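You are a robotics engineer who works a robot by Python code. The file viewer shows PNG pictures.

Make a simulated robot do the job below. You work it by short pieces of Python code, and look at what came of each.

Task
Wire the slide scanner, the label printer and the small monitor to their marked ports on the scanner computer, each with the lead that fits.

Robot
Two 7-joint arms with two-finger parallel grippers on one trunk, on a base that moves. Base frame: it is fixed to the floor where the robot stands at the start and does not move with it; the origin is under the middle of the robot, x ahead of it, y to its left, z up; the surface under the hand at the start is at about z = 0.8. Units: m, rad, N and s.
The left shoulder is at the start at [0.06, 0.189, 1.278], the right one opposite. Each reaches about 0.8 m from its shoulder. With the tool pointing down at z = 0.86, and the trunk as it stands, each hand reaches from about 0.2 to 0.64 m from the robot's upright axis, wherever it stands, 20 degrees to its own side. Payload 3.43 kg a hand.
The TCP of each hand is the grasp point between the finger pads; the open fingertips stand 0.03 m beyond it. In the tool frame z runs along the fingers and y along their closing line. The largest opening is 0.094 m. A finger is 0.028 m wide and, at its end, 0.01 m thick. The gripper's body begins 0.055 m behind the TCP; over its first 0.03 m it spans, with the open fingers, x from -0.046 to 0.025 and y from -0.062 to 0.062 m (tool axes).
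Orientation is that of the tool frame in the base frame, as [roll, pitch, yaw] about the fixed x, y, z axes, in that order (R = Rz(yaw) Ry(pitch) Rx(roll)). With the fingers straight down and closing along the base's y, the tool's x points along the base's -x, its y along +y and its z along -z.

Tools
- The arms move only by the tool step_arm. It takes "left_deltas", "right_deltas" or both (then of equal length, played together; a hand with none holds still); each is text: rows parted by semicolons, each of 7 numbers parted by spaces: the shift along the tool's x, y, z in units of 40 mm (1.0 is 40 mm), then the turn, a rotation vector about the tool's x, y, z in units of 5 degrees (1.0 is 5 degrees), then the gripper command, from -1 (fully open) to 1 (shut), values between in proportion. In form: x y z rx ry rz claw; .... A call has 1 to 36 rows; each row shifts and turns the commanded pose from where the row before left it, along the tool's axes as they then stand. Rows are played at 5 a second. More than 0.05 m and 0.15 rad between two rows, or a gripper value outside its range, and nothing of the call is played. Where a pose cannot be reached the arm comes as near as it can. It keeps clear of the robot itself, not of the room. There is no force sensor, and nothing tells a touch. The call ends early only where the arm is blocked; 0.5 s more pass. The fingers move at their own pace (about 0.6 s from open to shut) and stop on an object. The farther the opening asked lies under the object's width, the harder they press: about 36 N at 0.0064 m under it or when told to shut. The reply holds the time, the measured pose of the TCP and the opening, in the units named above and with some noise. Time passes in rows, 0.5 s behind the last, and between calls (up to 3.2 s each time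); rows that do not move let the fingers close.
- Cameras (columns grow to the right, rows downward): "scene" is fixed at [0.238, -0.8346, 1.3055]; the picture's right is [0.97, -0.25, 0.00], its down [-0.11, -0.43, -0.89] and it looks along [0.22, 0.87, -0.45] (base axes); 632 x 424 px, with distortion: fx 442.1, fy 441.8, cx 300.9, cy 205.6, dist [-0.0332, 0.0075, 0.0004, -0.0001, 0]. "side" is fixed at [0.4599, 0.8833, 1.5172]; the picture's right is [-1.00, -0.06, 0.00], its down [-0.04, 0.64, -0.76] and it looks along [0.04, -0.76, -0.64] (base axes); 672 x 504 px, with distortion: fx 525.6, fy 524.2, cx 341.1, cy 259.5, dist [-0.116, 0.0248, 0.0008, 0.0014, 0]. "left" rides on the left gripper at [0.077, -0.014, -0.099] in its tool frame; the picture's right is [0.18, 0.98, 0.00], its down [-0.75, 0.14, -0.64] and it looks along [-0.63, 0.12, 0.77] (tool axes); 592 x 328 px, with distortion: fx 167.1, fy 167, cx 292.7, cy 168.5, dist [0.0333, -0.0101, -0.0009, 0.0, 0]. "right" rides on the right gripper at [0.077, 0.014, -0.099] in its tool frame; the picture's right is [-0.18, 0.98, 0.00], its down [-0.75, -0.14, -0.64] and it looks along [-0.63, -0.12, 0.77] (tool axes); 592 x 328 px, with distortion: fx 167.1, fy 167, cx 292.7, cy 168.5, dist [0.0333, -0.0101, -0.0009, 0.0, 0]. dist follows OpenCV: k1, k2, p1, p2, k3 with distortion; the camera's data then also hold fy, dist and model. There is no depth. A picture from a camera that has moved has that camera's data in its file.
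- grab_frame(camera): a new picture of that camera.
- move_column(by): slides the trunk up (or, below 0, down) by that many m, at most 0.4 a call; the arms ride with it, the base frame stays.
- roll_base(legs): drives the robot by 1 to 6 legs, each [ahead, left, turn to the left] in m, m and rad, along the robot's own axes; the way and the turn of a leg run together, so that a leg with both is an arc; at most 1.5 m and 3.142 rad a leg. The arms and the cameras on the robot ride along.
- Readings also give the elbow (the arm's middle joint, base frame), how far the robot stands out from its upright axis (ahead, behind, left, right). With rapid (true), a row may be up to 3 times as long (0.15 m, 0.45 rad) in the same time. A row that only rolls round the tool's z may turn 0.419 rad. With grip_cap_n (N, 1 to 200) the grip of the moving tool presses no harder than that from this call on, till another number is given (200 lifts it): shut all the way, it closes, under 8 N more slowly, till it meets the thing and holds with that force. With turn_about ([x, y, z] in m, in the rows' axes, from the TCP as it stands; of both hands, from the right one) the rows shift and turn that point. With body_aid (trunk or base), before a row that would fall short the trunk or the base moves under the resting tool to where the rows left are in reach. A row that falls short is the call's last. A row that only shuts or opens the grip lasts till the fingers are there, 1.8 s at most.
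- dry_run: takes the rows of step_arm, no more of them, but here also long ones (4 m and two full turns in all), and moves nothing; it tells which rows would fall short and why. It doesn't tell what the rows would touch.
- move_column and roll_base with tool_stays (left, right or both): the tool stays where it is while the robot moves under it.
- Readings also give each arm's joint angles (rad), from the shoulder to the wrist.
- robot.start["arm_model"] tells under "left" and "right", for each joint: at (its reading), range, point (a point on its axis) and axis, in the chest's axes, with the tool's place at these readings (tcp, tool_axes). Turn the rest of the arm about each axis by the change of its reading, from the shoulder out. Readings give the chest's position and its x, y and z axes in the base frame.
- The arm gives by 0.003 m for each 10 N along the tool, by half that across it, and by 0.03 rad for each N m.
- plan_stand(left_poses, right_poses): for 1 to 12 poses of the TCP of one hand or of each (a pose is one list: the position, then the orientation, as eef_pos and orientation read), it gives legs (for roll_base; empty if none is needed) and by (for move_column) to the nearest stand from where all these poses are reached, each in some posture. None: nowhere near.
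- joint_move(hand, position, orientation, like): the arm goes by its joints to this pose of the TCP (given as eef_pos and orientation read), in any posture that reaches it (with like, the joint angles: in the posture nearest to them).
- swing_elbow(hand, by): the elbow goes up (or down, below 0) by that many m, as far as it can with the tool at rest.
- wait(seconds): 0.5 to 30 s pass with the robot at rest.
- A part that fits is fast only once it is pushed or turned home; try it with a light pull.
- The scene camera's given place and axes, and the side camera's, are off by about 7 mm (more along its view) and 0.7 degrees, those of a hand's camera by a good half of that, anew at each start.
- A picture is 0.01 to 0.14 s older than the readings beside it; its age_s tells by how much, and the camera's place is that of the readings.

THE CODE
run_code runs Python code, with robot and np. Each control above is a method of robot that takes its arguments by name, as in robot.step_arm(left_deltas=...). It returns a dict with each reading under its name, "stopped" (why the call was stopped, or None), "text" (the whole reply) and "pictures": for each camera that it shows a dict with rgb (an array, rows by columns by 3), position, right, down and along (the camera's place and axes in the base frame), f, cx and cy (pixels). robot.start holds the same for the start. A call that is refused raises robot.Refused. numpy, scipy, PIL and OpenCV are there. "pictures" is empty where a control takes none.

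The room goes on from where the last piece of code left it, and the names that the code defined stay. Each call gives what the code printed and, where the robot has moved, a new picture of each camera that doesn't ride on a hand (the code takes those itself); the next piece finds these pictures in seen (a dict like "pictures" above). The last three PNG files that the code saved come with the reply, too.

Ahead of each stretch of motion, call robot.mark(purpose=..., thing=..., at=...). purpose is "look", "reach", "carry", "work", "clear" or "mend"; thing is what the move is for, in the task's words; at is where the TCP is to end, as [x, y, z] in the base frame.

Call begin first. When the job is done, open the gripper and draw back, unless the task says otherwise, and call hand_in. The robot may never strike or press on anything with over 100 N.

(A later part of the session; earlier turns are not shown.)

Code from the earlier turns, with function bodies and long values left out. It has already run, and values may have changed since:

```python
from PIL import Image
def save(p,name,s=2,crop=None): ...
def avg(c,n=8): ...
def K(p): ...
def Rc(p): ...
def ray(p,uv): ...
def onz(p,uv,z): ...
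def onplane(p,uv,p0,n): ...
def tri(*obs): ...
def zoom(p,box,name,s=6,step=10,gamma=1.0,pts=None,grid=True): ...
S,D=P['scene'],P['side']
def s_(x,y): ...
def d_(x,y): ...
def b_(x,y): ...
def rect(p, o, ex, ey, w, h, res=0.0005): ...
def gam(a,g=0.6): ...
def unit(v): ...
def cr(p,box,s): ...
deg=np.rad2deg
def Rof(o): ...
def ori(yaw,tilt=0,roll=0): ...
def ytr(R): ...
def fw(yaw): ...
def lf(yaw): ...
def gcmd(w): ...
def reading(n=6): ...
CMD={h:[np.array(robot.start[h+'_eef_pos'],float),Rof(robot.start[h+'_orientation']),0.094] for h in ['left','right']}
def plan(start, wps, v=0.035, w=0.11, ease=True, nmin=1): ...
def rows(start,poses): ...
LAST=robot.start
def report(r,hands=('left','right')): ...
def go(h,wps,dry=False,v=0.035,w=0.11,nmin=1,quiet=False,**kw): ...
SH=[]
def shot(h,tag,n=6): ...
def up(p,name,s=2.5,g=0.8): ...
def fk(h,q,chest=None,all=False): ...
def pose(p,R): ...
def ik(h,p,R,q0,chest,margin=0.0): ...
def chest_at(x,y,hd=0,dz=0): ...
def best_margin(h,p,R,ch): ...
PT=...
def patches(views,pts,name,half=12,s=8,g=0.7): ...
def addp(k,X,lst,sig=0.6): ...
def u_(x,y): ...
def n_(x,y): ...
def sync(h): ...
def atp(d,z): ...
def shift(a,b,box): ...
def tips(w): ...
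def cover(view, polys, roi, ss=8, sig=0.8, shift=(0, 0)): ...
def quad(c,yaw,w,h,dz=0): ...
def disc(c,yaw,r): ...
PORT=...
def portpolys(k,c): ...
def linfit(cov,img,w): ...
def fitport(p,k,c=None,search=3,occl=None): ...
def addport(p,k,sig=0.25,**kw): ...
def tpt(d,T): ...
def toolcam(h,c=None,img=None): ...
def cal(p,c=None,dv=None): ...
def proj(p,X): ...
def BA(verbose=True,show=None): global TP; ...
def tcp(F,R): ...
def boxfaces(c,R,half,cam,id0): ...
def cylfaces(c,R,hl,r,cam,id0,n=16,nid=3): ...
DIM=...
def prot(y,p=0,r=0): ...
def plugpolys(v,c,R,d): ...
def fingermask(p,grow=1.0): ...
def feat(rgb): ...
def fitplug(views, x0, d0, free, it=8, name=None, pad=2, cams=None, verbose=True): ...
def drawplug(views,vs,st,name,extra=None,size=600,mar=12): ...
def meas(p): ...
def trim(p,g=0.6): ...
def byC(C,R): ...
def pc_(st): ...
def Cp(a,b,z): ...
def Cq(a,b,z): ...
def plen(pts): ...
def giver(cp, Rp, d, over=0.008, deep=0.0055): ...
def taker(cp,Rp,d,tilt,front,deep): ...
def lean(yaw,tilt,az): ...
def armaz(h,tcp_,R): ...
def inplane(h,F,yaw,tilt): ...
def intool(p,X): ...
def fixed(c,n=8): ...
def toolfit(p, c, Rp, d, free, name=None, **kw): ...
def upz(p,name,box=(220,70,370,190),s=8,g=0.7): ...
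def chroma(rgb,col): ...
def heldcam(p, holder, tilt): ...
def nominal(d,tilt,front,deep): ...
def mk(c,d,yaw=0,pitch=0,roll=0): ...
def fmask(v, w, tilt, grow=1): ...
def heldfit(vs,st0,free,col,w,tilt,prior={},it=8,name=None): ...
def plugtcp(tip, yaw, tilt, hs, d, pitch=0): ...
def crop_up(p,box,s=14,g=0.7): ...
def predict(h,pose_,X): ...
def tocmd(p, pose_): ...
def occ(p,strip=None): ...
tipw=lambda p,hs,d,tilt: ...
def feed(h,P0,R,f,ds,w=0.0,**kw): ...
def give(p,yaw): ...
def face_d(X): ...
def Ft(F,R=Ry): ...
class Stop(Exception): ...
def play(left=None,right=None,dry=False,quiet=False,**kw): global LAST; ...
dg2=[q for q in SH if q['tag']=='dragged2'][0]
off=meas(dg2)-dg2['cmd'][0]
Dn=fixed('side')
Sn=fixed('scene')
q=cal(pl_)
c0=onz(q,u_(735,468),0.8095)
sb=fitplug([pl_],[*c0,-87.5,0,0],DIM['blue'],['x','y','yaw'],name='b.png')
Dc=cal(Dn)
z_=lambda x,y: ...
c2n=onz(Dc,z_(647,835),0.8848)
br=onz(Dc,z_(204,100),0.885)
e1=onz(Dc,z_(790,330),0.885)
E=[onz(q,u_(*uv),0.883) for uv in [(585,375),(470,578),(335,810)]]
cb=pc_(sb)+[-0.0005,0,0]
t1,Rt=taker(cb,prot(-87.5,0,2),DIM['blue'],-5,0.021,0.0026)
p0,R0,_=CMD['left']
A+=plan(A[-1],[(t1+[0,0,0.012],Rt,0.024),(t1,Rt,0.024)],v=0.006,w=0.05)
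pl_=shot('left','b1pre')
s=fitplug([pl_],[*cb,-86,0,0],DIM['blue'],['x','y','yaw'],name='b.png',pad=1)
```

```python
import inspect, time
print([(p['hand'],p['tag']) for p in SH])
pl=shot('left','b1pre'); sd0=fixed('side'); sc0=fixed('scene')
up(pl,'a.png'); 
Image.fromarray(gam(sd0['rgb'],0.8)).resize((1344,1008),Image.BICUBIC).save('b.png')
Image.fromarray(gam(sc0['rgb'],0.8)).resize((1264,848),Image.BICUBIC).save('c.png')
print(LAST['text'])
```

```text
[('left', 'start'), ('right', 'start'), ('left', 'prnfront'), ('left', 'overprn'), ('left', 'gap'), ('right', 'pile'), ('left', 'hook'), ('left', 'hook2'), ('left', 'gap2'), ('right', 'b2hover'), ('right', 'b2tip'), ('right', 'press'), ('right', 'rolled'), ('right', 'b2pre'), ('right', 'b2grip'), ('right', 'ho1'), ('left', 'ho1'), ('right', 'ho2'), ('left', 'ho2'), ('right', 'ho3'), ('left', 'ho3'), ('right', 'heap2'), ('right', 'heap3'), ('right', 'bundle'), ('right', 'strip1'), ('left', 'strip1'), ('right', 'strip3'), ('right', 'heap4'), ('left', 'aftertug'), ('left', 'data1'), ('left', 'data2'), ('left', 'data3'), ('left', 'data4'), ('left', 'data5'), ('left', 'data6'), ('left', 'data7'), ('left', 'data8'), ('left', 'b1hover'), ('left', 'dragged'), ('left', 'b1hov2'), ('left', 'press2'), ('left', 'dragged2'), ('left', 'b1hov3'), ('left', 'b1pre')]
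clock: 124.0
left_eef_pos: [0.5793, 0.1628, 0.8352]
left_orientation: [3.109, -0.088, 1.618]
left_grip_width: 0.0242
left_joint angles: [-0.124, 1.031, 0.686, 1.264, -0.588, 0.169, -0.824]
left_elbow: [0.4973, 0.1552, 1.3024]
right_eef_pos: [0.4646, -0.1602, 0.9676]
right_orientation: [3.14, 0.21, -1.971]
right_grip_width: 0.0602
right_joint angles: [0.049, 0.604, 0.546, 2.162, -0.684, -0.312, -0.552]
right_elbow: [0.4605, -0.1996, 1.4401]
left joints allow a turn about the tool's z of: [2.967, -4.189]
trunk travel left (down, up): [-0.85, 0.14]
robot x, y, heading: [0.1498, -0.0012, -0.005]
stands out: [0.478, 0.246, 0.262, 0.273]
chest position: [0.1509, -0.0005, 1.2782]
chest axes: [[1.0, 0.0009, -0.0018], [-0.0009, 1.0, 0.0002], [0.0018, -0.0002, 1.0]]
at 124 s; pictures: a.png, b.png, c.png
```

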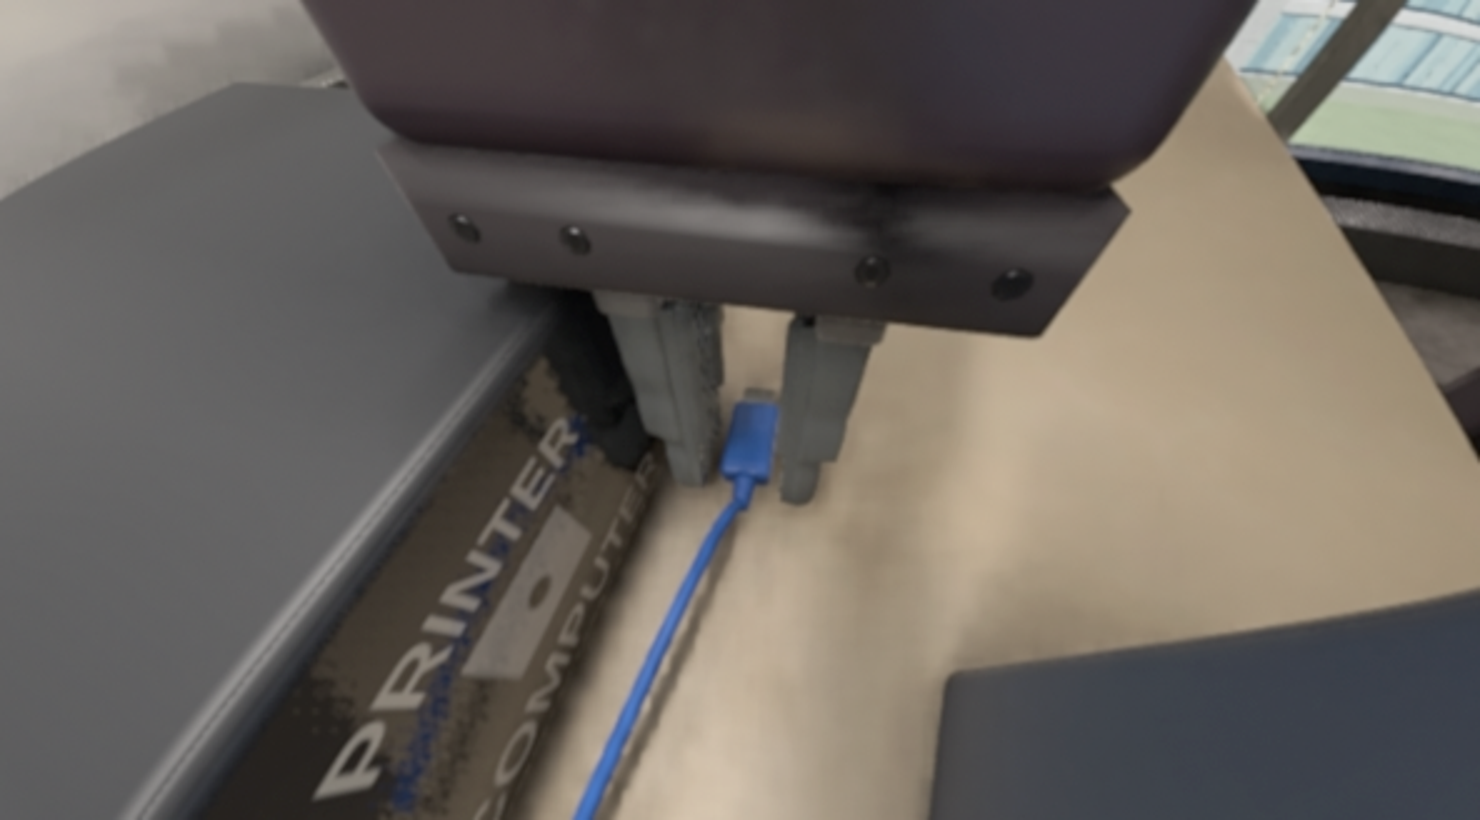

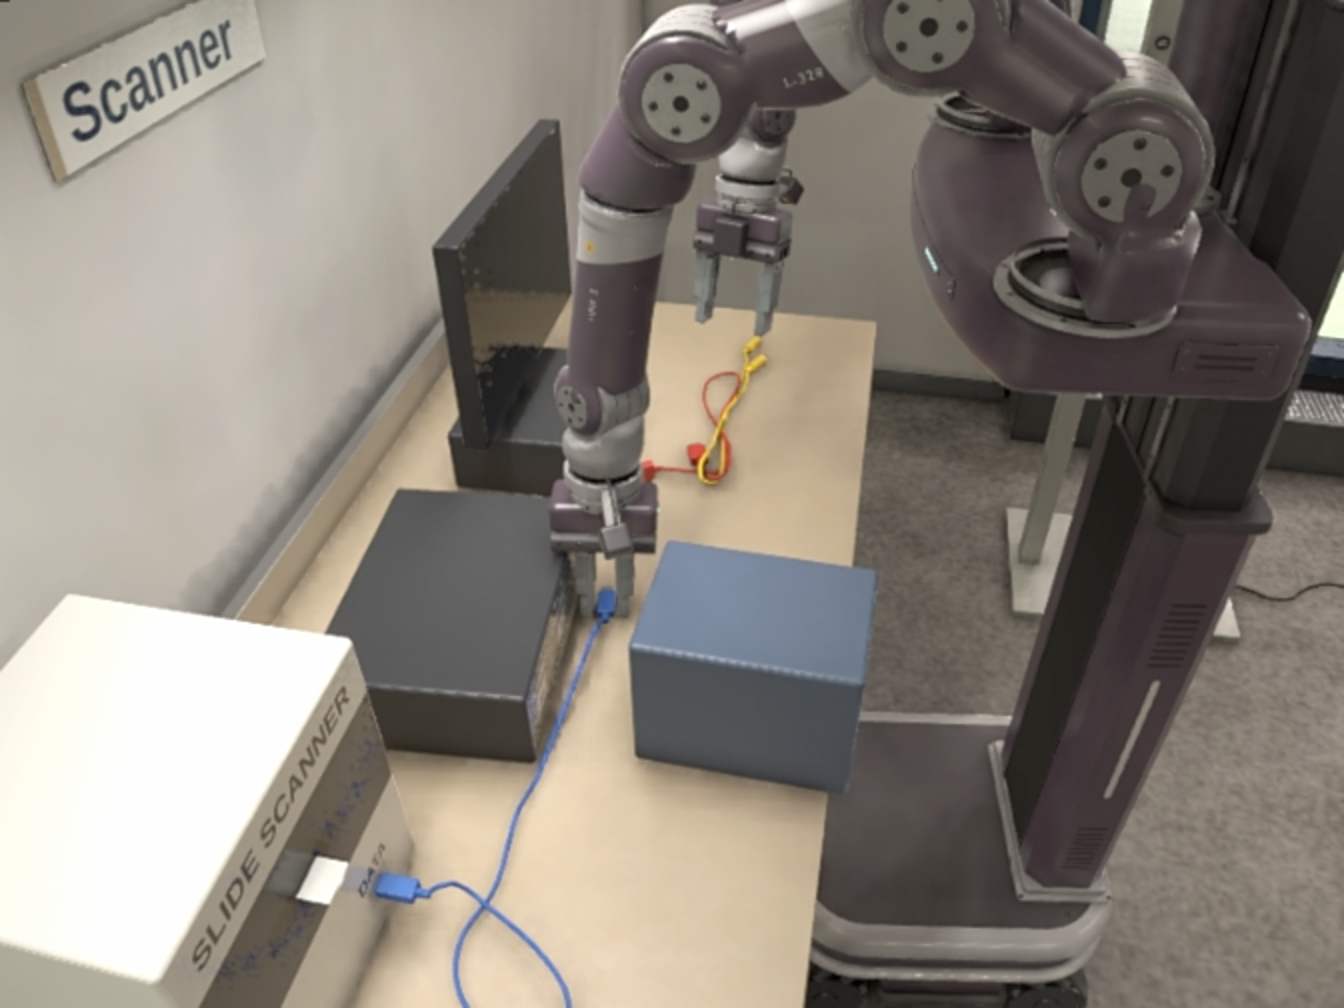

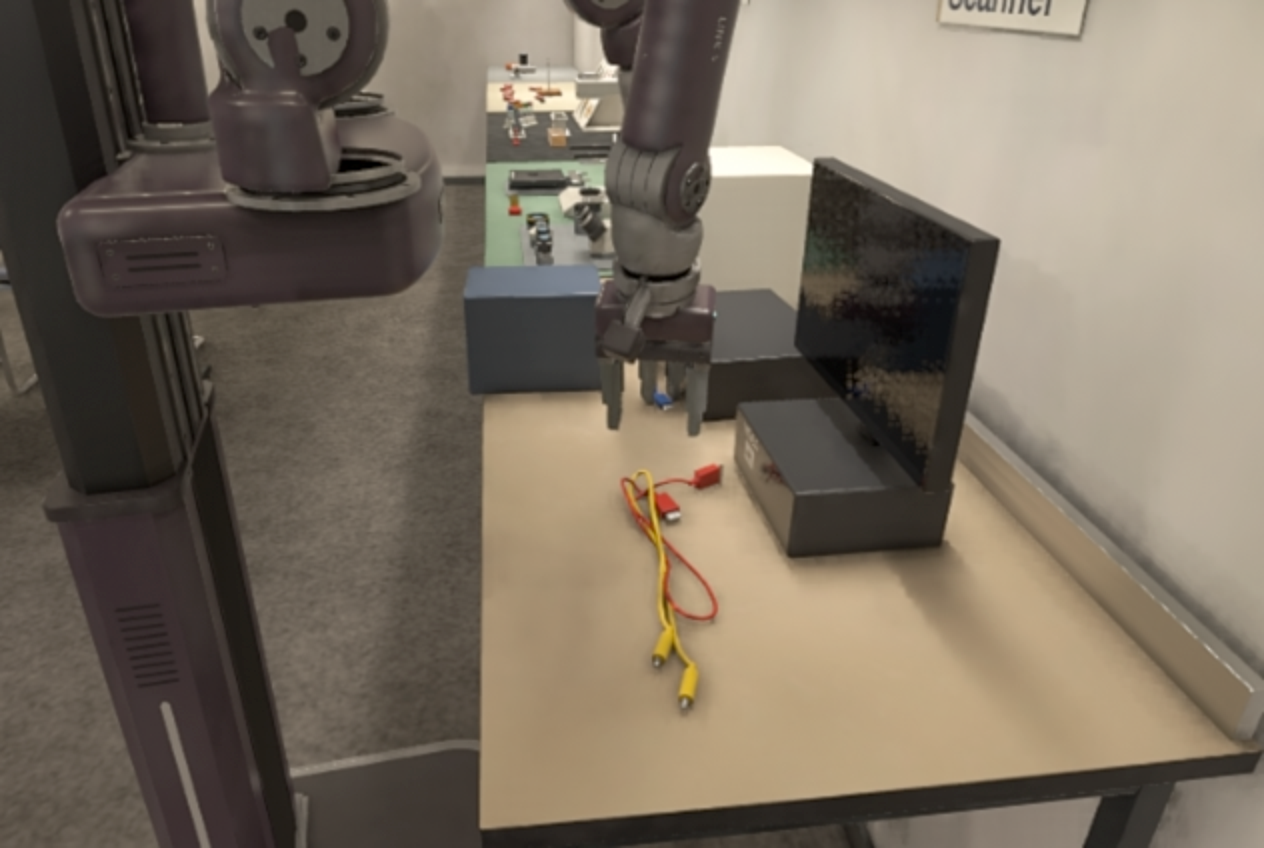

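```python
for k in ['SCANNER','PRINTER','MONITOR']:
    PT[k+'0']=np.array(PT[k]); 
print({k:PT[k] for k in ['SCANNER','PRINTER','MONITOR']})
for k,c in (('SC2',(0.617,0.306,0.8404)),('PR2',(0.612,0.221,0.8404)),('MO2',(0.607,0.136,0.8404))):
    PT[k]=np.array(c); PORT[k]=dict(PORT[{'SC2':'SCANNER','PR2':'PRINTER','MO2':'MONITOR'}[k]]); PORT[k]['yaw']=-3.2
v=cal(pl)
print(proj(v,PT['PR2']), onz(v,u_(538,592),0.8404))
r=fitport(pl,'PR2',c=onz(v,u_(538,592),0.8404)); print(r); print(onz(v,r[0],0.8404))
for q in SH[-3:-1]:
    up(q,q['tag']+'.png')
zoom(sd0,(230,230,350,400),'z.png',s=7,gamma=0.6,pts=proj(cal(sd0),[PT['SC2'],PT['PR2'],PT['MO2'],(0.620,0.348,0.885)]))
```

```text
{'SCANNER': array([0.6116, 0.3104, 0.8381]), 'PRINTER': array([0.6   , 0.2256, 0.8404]), 'MONITOR': array([0.5902, 0.1416, 0.8405])}
[374.0896  92.3278] [0.6128 0.222  0.8404]
(array([375.4969,  90.769 ]), array([-0.8246,  0.0725]), np.float64(0.10387018115557047))
[0.6124 0.2219 0.8404]
at 124 s; pictures: b1hov3.png, b1pre.png, z.png
```

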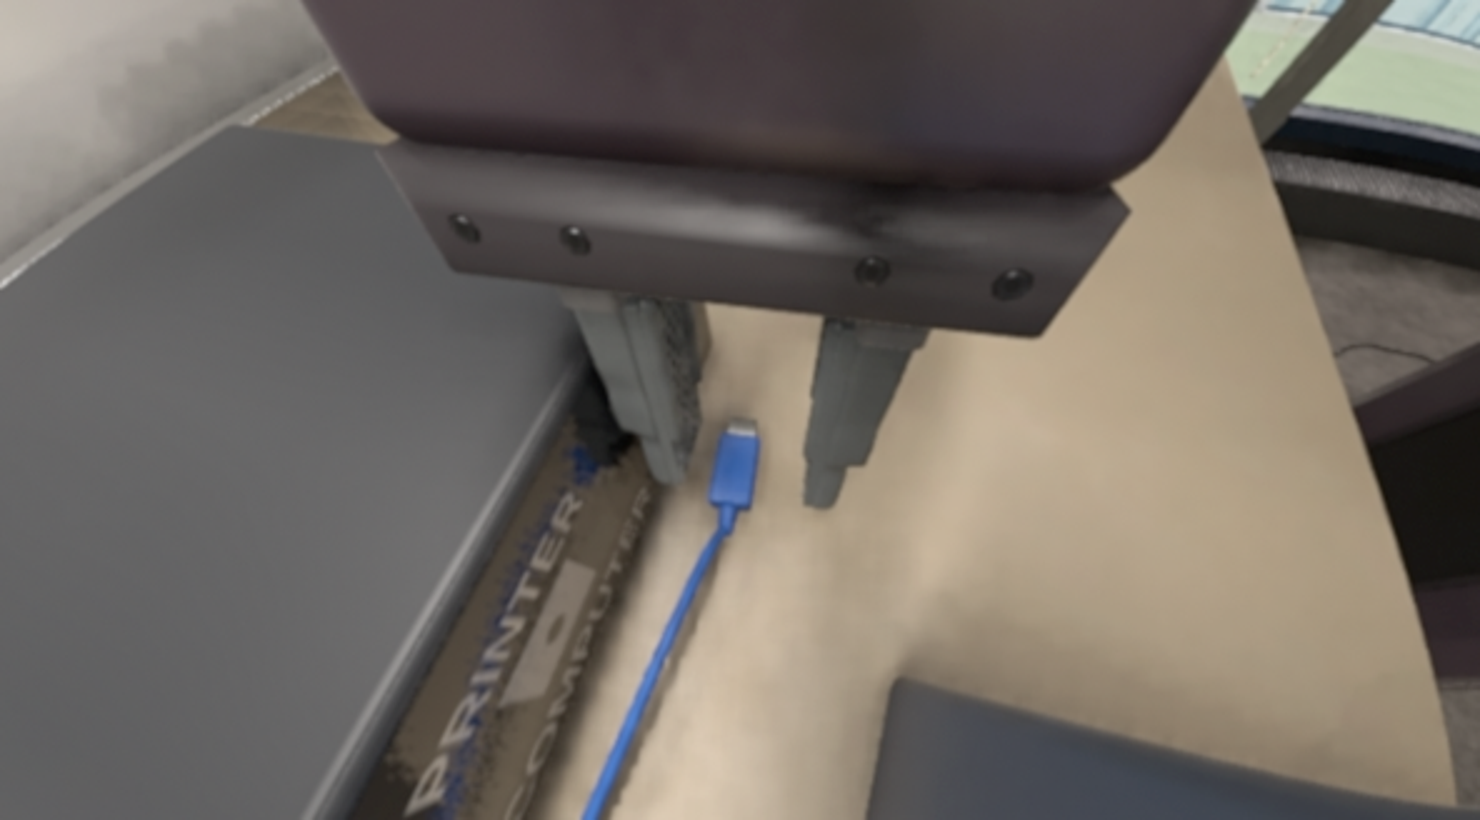

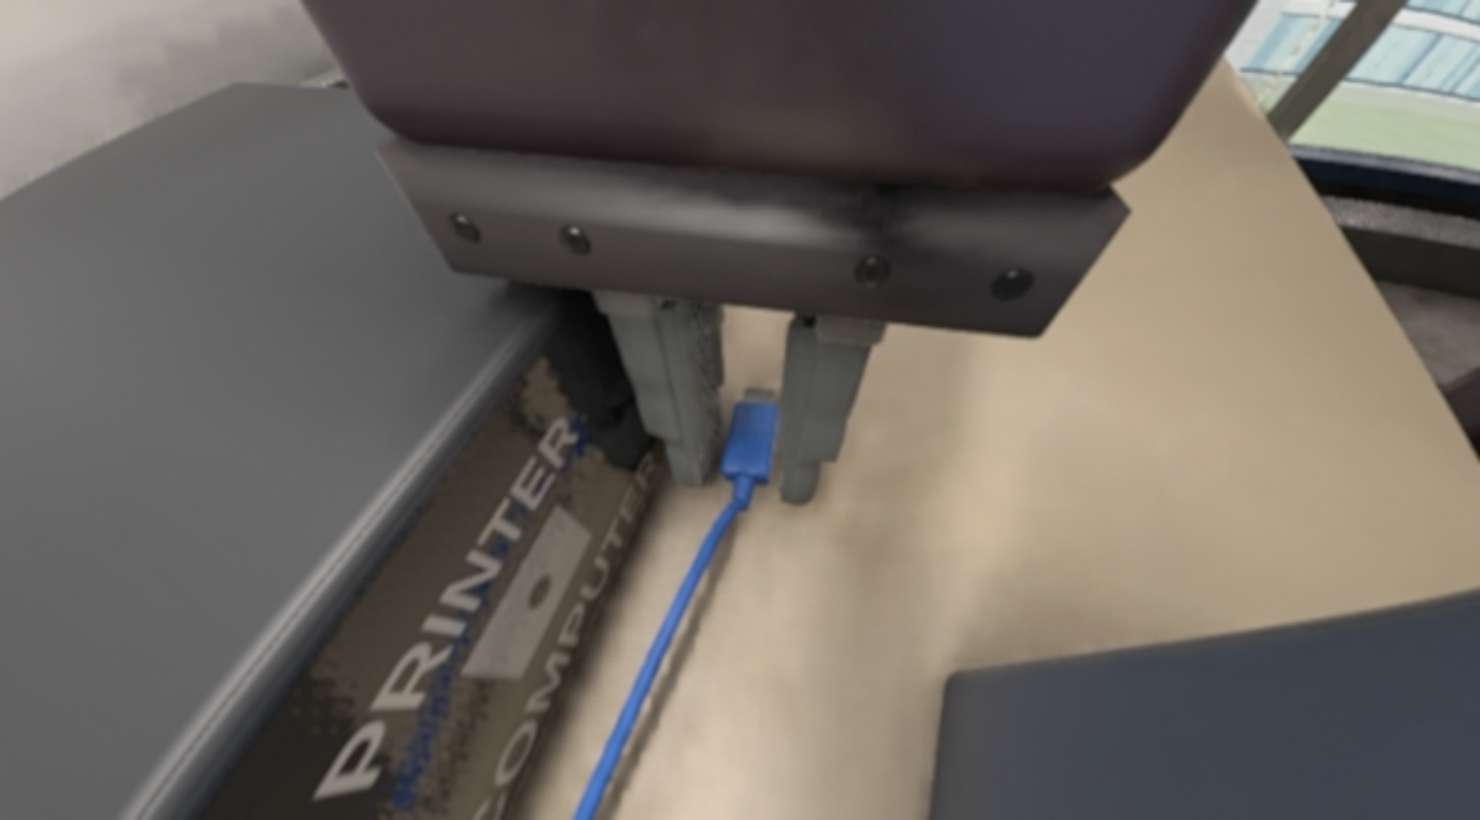

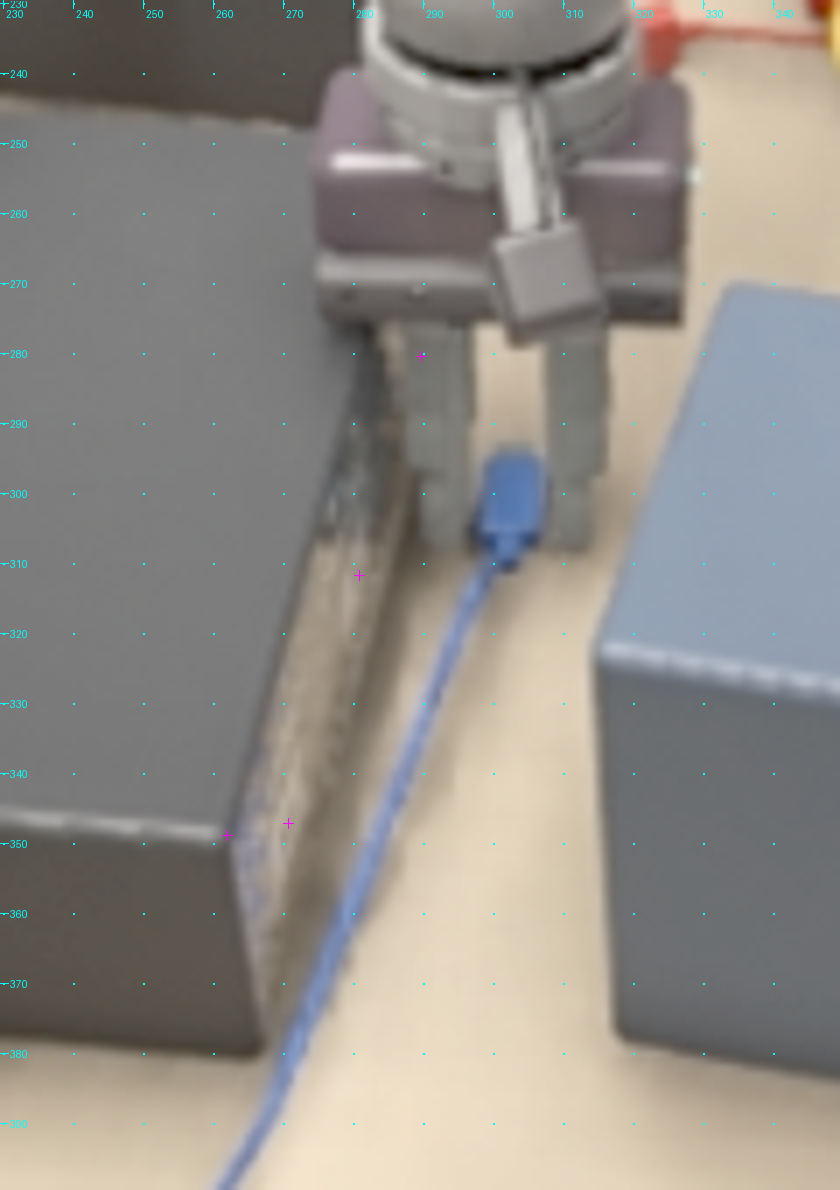

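```python
PT['PR2']=np.array([0.6124,0.2219,0.8404]); PT['SC2']=PT['PR2']+0.085*lf(-3.2); PT['MO2']=PT['PR2']-0.085*lf(-3.2)
P0,R0,_=CMD['left']; P0=P0.copy()
robot.mark(purpose='reach',thing='blue USB lead, free plug',at=[float(x) for x in P0])
play(left=[[P0,R0,0.0]])
pg=shot('left','b1grip'); print(pg['grip'],give(pg,-87.5))
st=toolfit(pg,(0.0045,0.0,-0.0293),(0,0,0),DIM['blue'],['x','y','z','yaw'],name='f.png') if False else None
up(pg,'a.png'); upz(pg,'b.png')
```

```text
left t 124.7 pos [0.5794 0.163  0.8352] ytr [-87.6  -5.1   2. ] err mm [0.4 1.2 1.2] rot [ 0.1  -0.03 -0.15] grip 0.0159 stopped None
0.0159 (array([-0.5,  0.6,  1.1]), array([ 0.03,  0.1 , -0.15]))
at 125 s; pictures: scene, side, a.png, b.png
```

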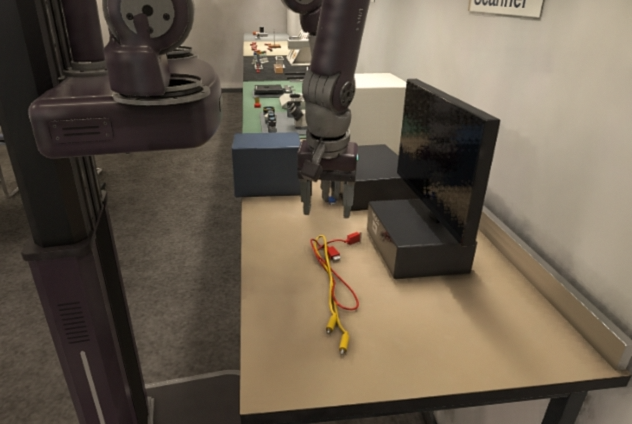

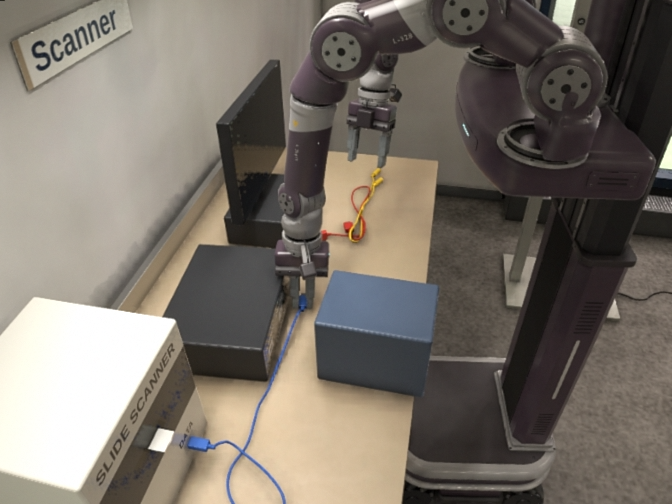

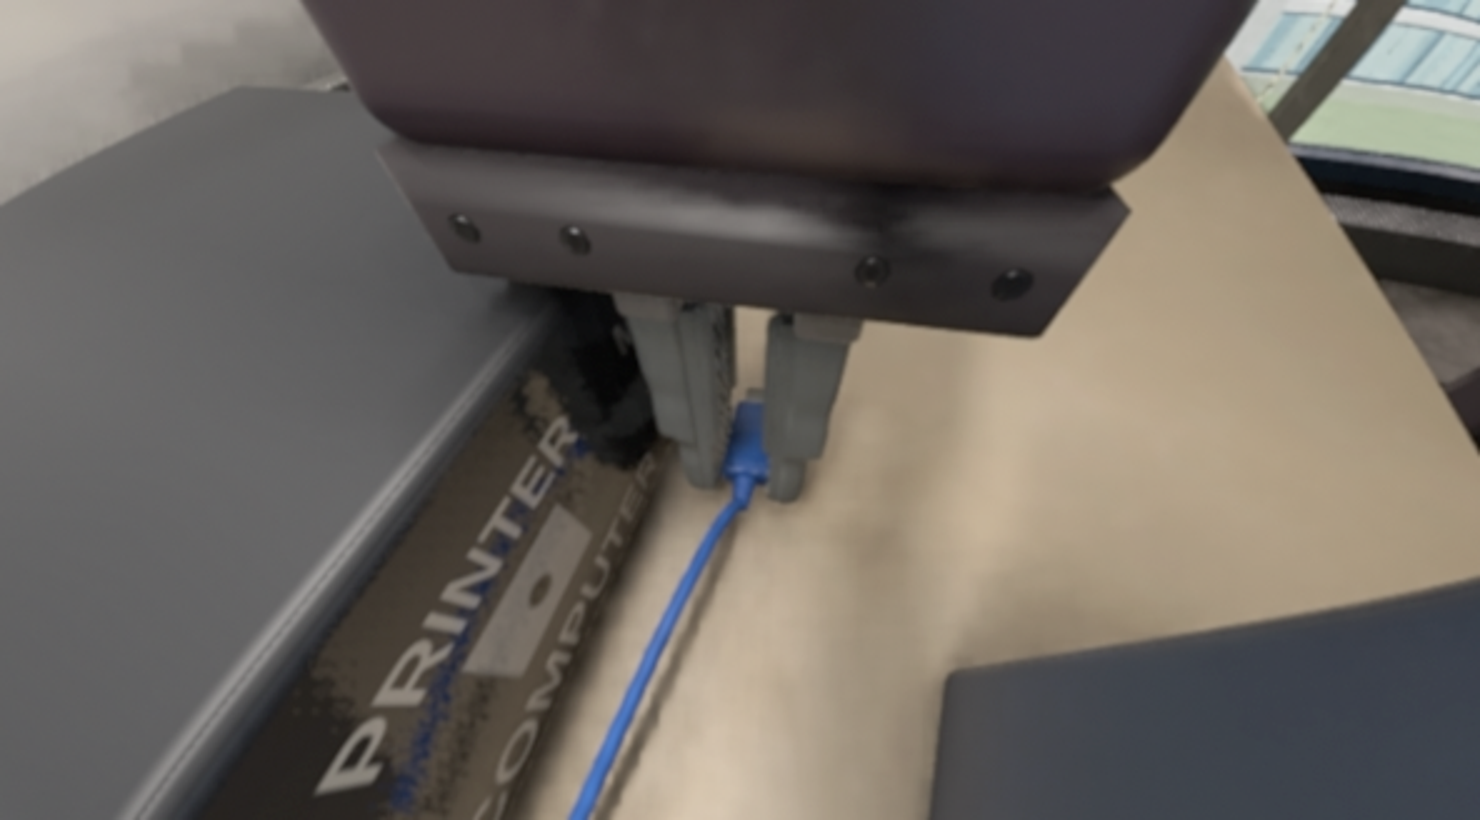

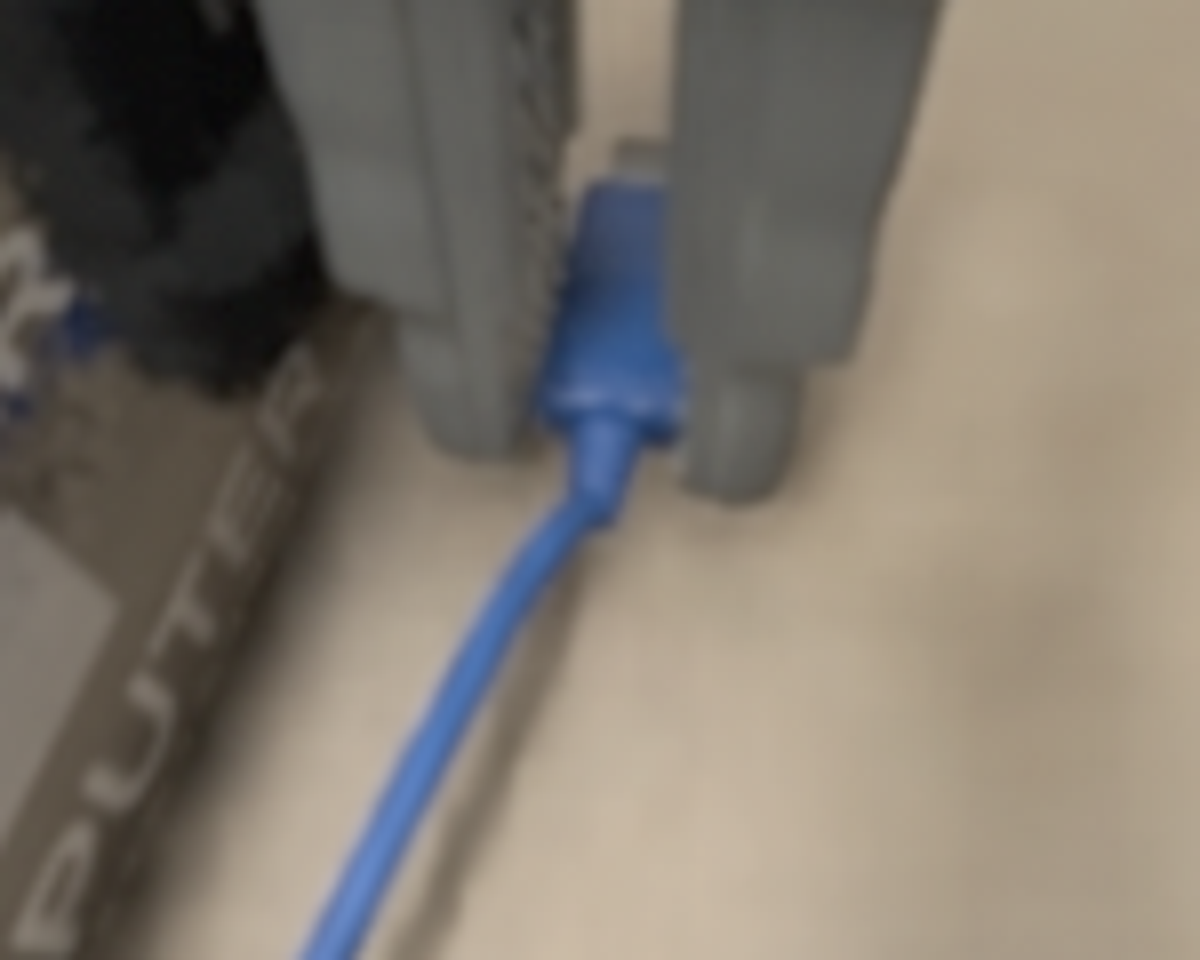

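```python
wps=[((0.5775,0.164,0.878),ori(-87.5,-5,2),0.0),((0.574,0.185,0.925),ori(-70,-5,2),0.0),((0.572,0.235,0.93),ori(-15,-5,2),0.0),((0.568,0.27,0.90),ori(-3.2,-5,2),0.0)]
r=go('left',wps,dry=True)
robot.mark(purpose='carry',thing='blue USB plug to the SCANNER port',at=[0.568,0.27,0.90])
go('left',wps)
p1=shot('left','scn1'); up(p1,'a.png'); upz(p1,'b.png')
```

```text
every row is in reach
left t 128.4 pos [0.5685 0.2723 0.9007] ytr [-3.6 -5.1  2.2] err mm [0.5 2.3 0.7] rot [ 0.21  0.09 -0.41] grip 0.0159 stopped None
at 128 s; pictures: scene, side, a.png, b.png
```

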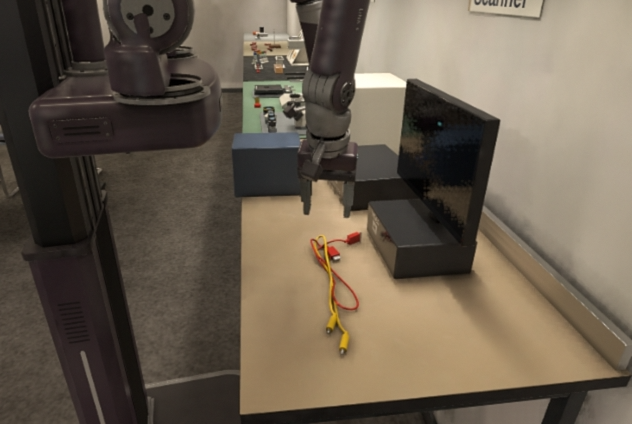

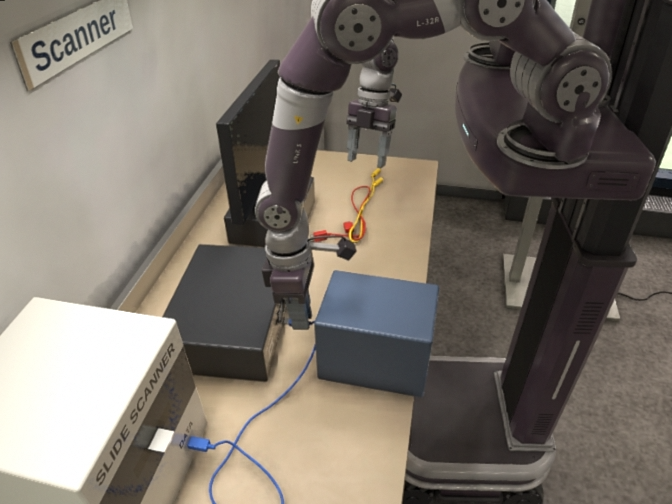

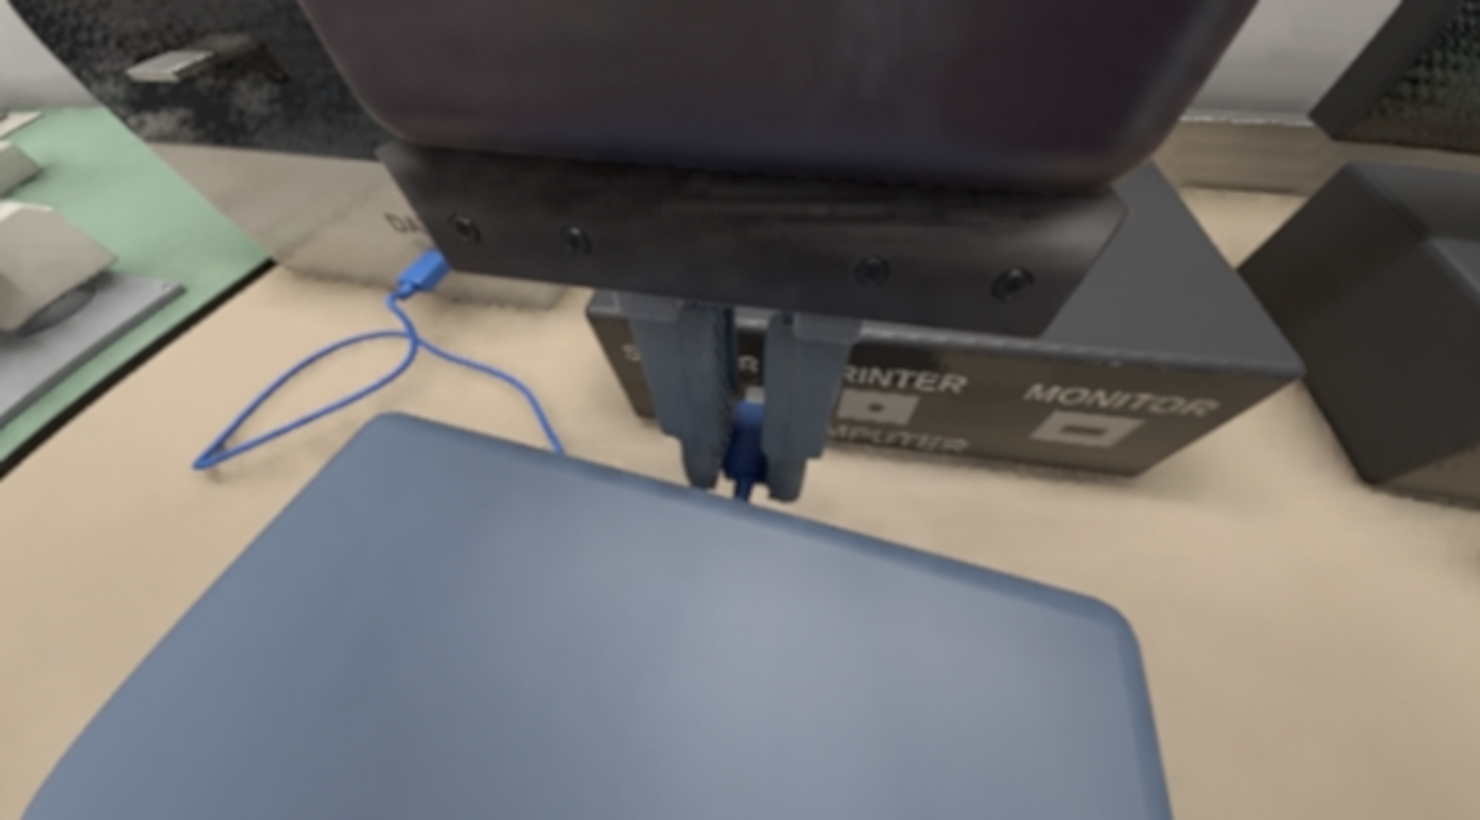

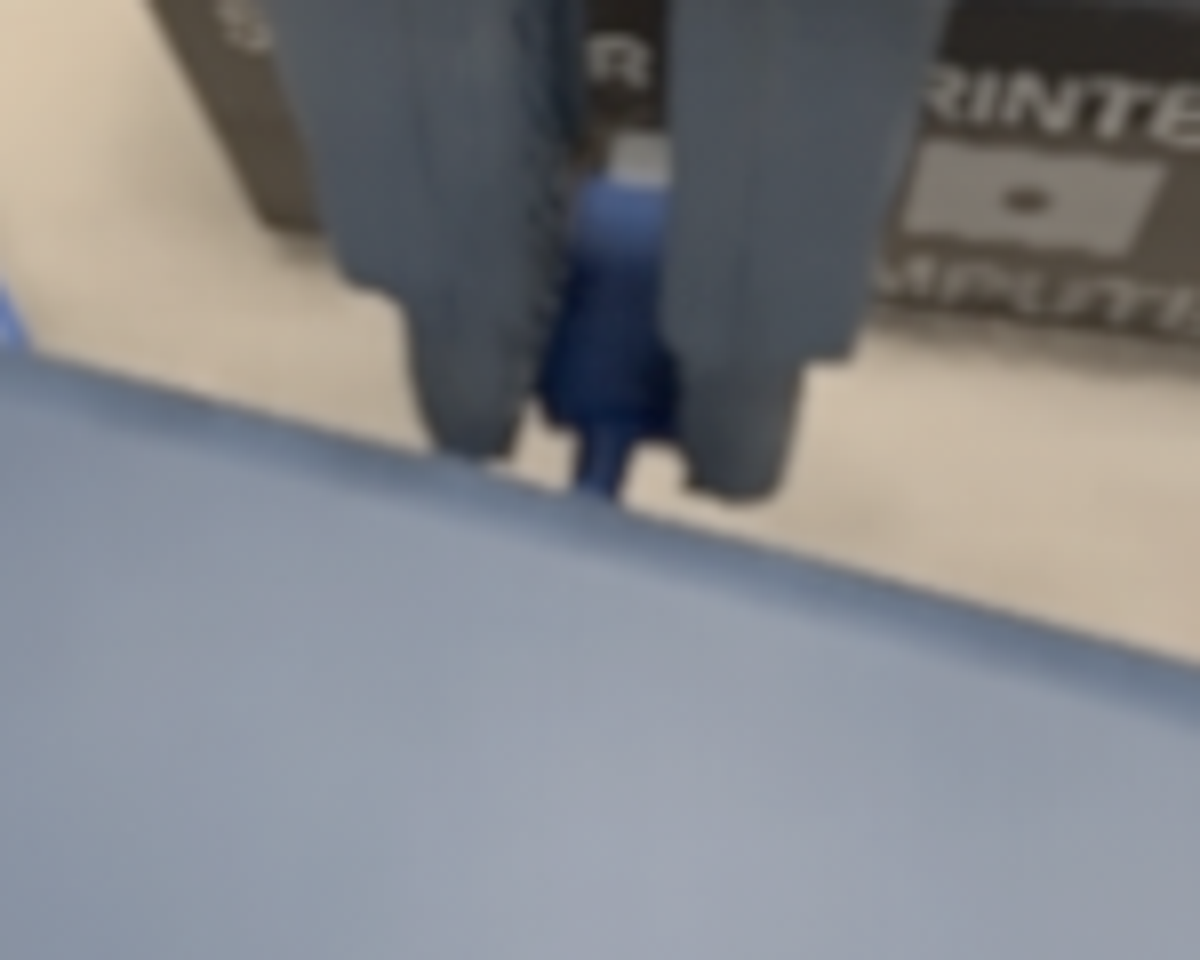

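```python
sd1=fixed('side')
print('printer',shift(sd0,sd1,(330,310,440,400)), 'computer',shift(sd0,sd1,(170,330,265,385)))
for k in ['PR2','MO2']:
    r=fitport(p1,k); print(k,r,onz(cal(p1),r[0],0.8404))
r=fitport(SH[-3],'PR2'); print(SH[-3]['tag'],r)
zoom(sd1,(250,230,370,400),'z.png',s=7,gamma=0.7)
zoom(sd0,(250,230,370,400),'z0.png',s=7,gamma=0.7)
```

```text
printer (array([0.1169, 0.0513]), 0.9961555474189137) computer (array([-0.1253, -0.0436]), 0.9930130162006906)
PR2 (array([241.1342, 164.4338]), array([0.2947, 0.8044]), np.float64(0.07530569709004531)) [0.6135 0.2222 0.8404]
MO2 (array([158.2664, 155.3567]), array([1.1771, 1.3814]), np.float64(0.041421559941762456)) [0.6093 0.1377 0.8404]
b1pre (array([375.5118,  90.7824]), array([-0.0727,  0.052 ]), np.float64(0.10000773871758645))
at 128 s; pictures: z.png, z0.png
```

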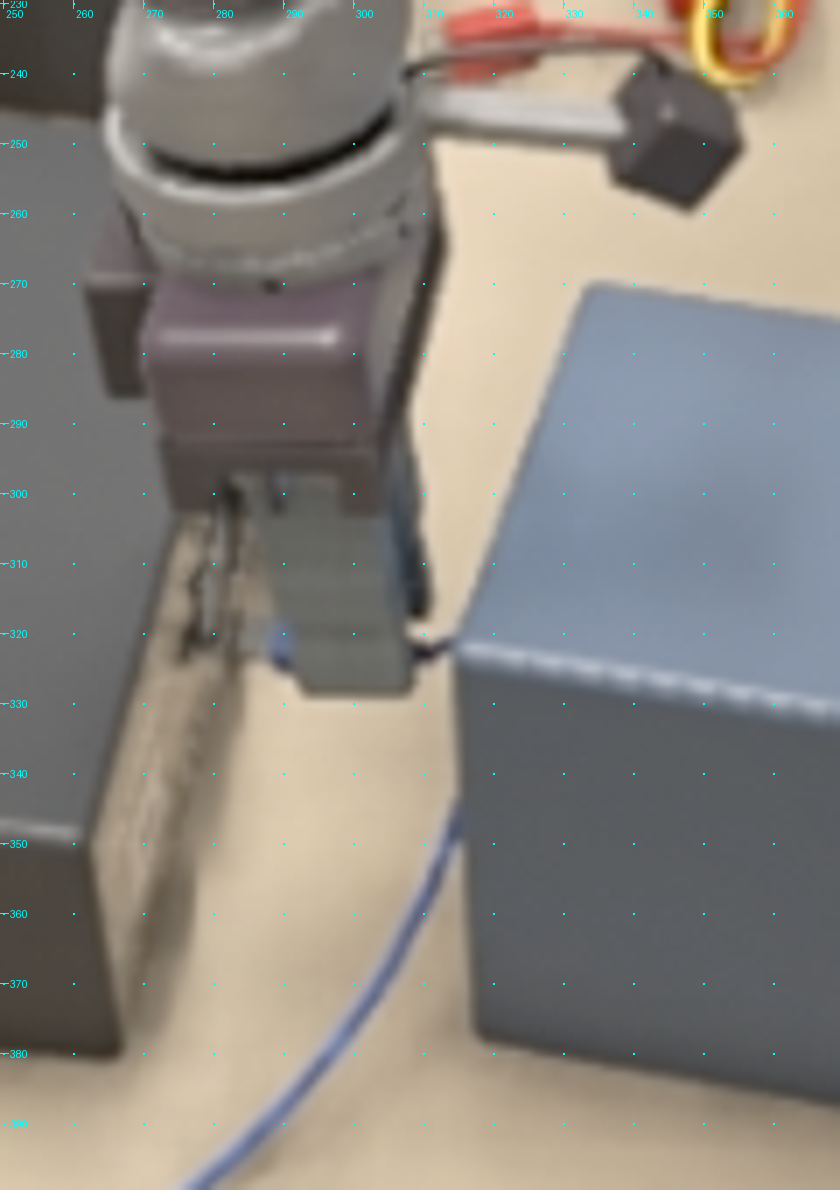

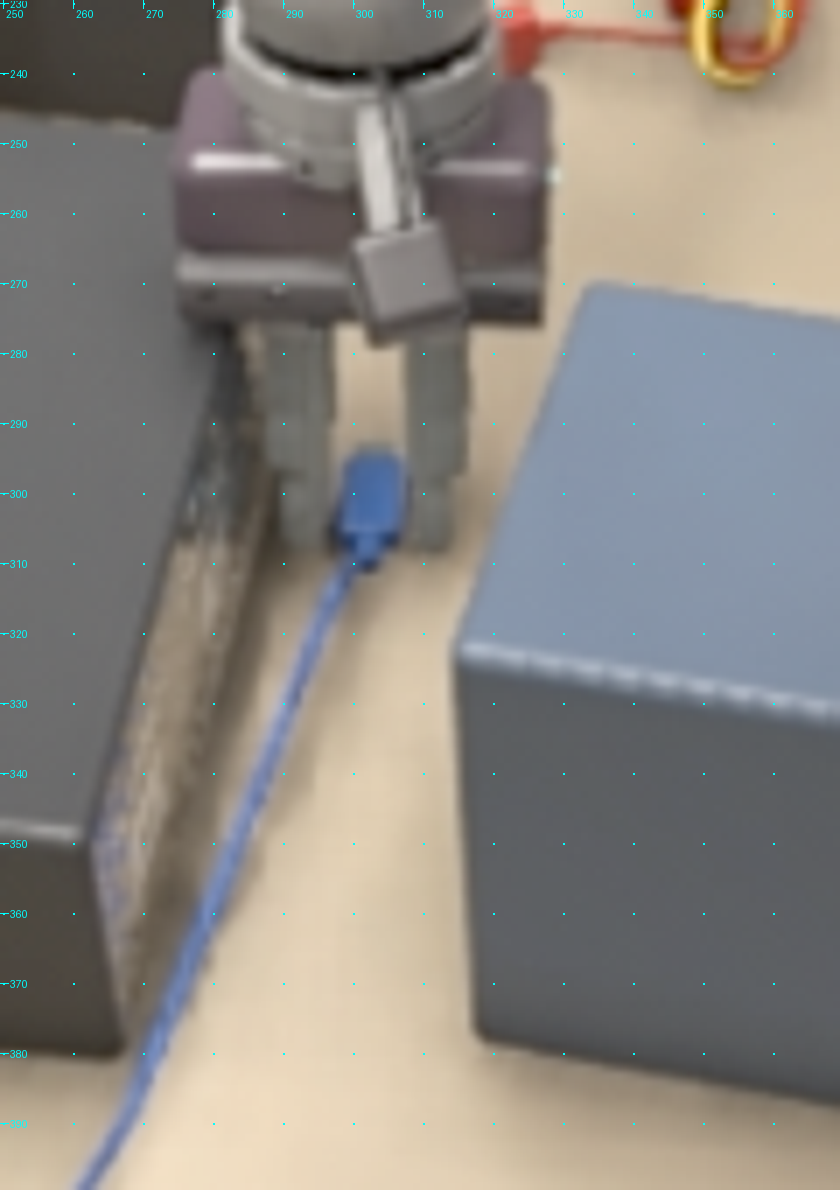

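```python
vs=[heldcam(p1,p1,-5)]
hs=heldfit(vs,mk((0.0045,0.0,-0.0293),DIM['blue']),['x','y','z','pitch'],'blue',0.016,-5,prior={'z':(-0.0293,0.0005),'pitch':(0,1.0),'y':(0,0.0005)},name='f.png')
vs=[heldcam(pg,pg,-5)]
hs0=heldfit(vs,mk((0.0045,0.0,-0.0293),DIM['blue']),['x','y','z','pitch'],'blue',0.016,-5,prior={'z':(-0.0293,0.0005),'pitch':(0,1.0),'y':(0,0.0005)},name='g.png')
X,e=tri((cal(p1),(241.1342,164.4338)),(cal(pl),(375.4969,90.769))); print(X,e)
print(tipw(pg,hs0,DIM['blue'],-5))
```

```text
{'x': 0.0064, 'y': 0.0003, 'z': -0.0294, 'yaw': 0.0, 'pitch': -0.111} sd [0.0005, 0.0002, 0.0005, 0.9738]
{'x': 0.0053, 'y': -0.0001, 'z': -0.0301, 'yaw': 0.0, 'pitch': -2.1866} sd [0.0003, 0.0001, 0.0005, 0.8673]
[0.6118 0.2223 0.8423] [array([-0.3, -0.3]), array([ 1. , -0.4])]
[0.5819 0.1337 0.8041]
at 128 s; pictures: f.png, g.png
```

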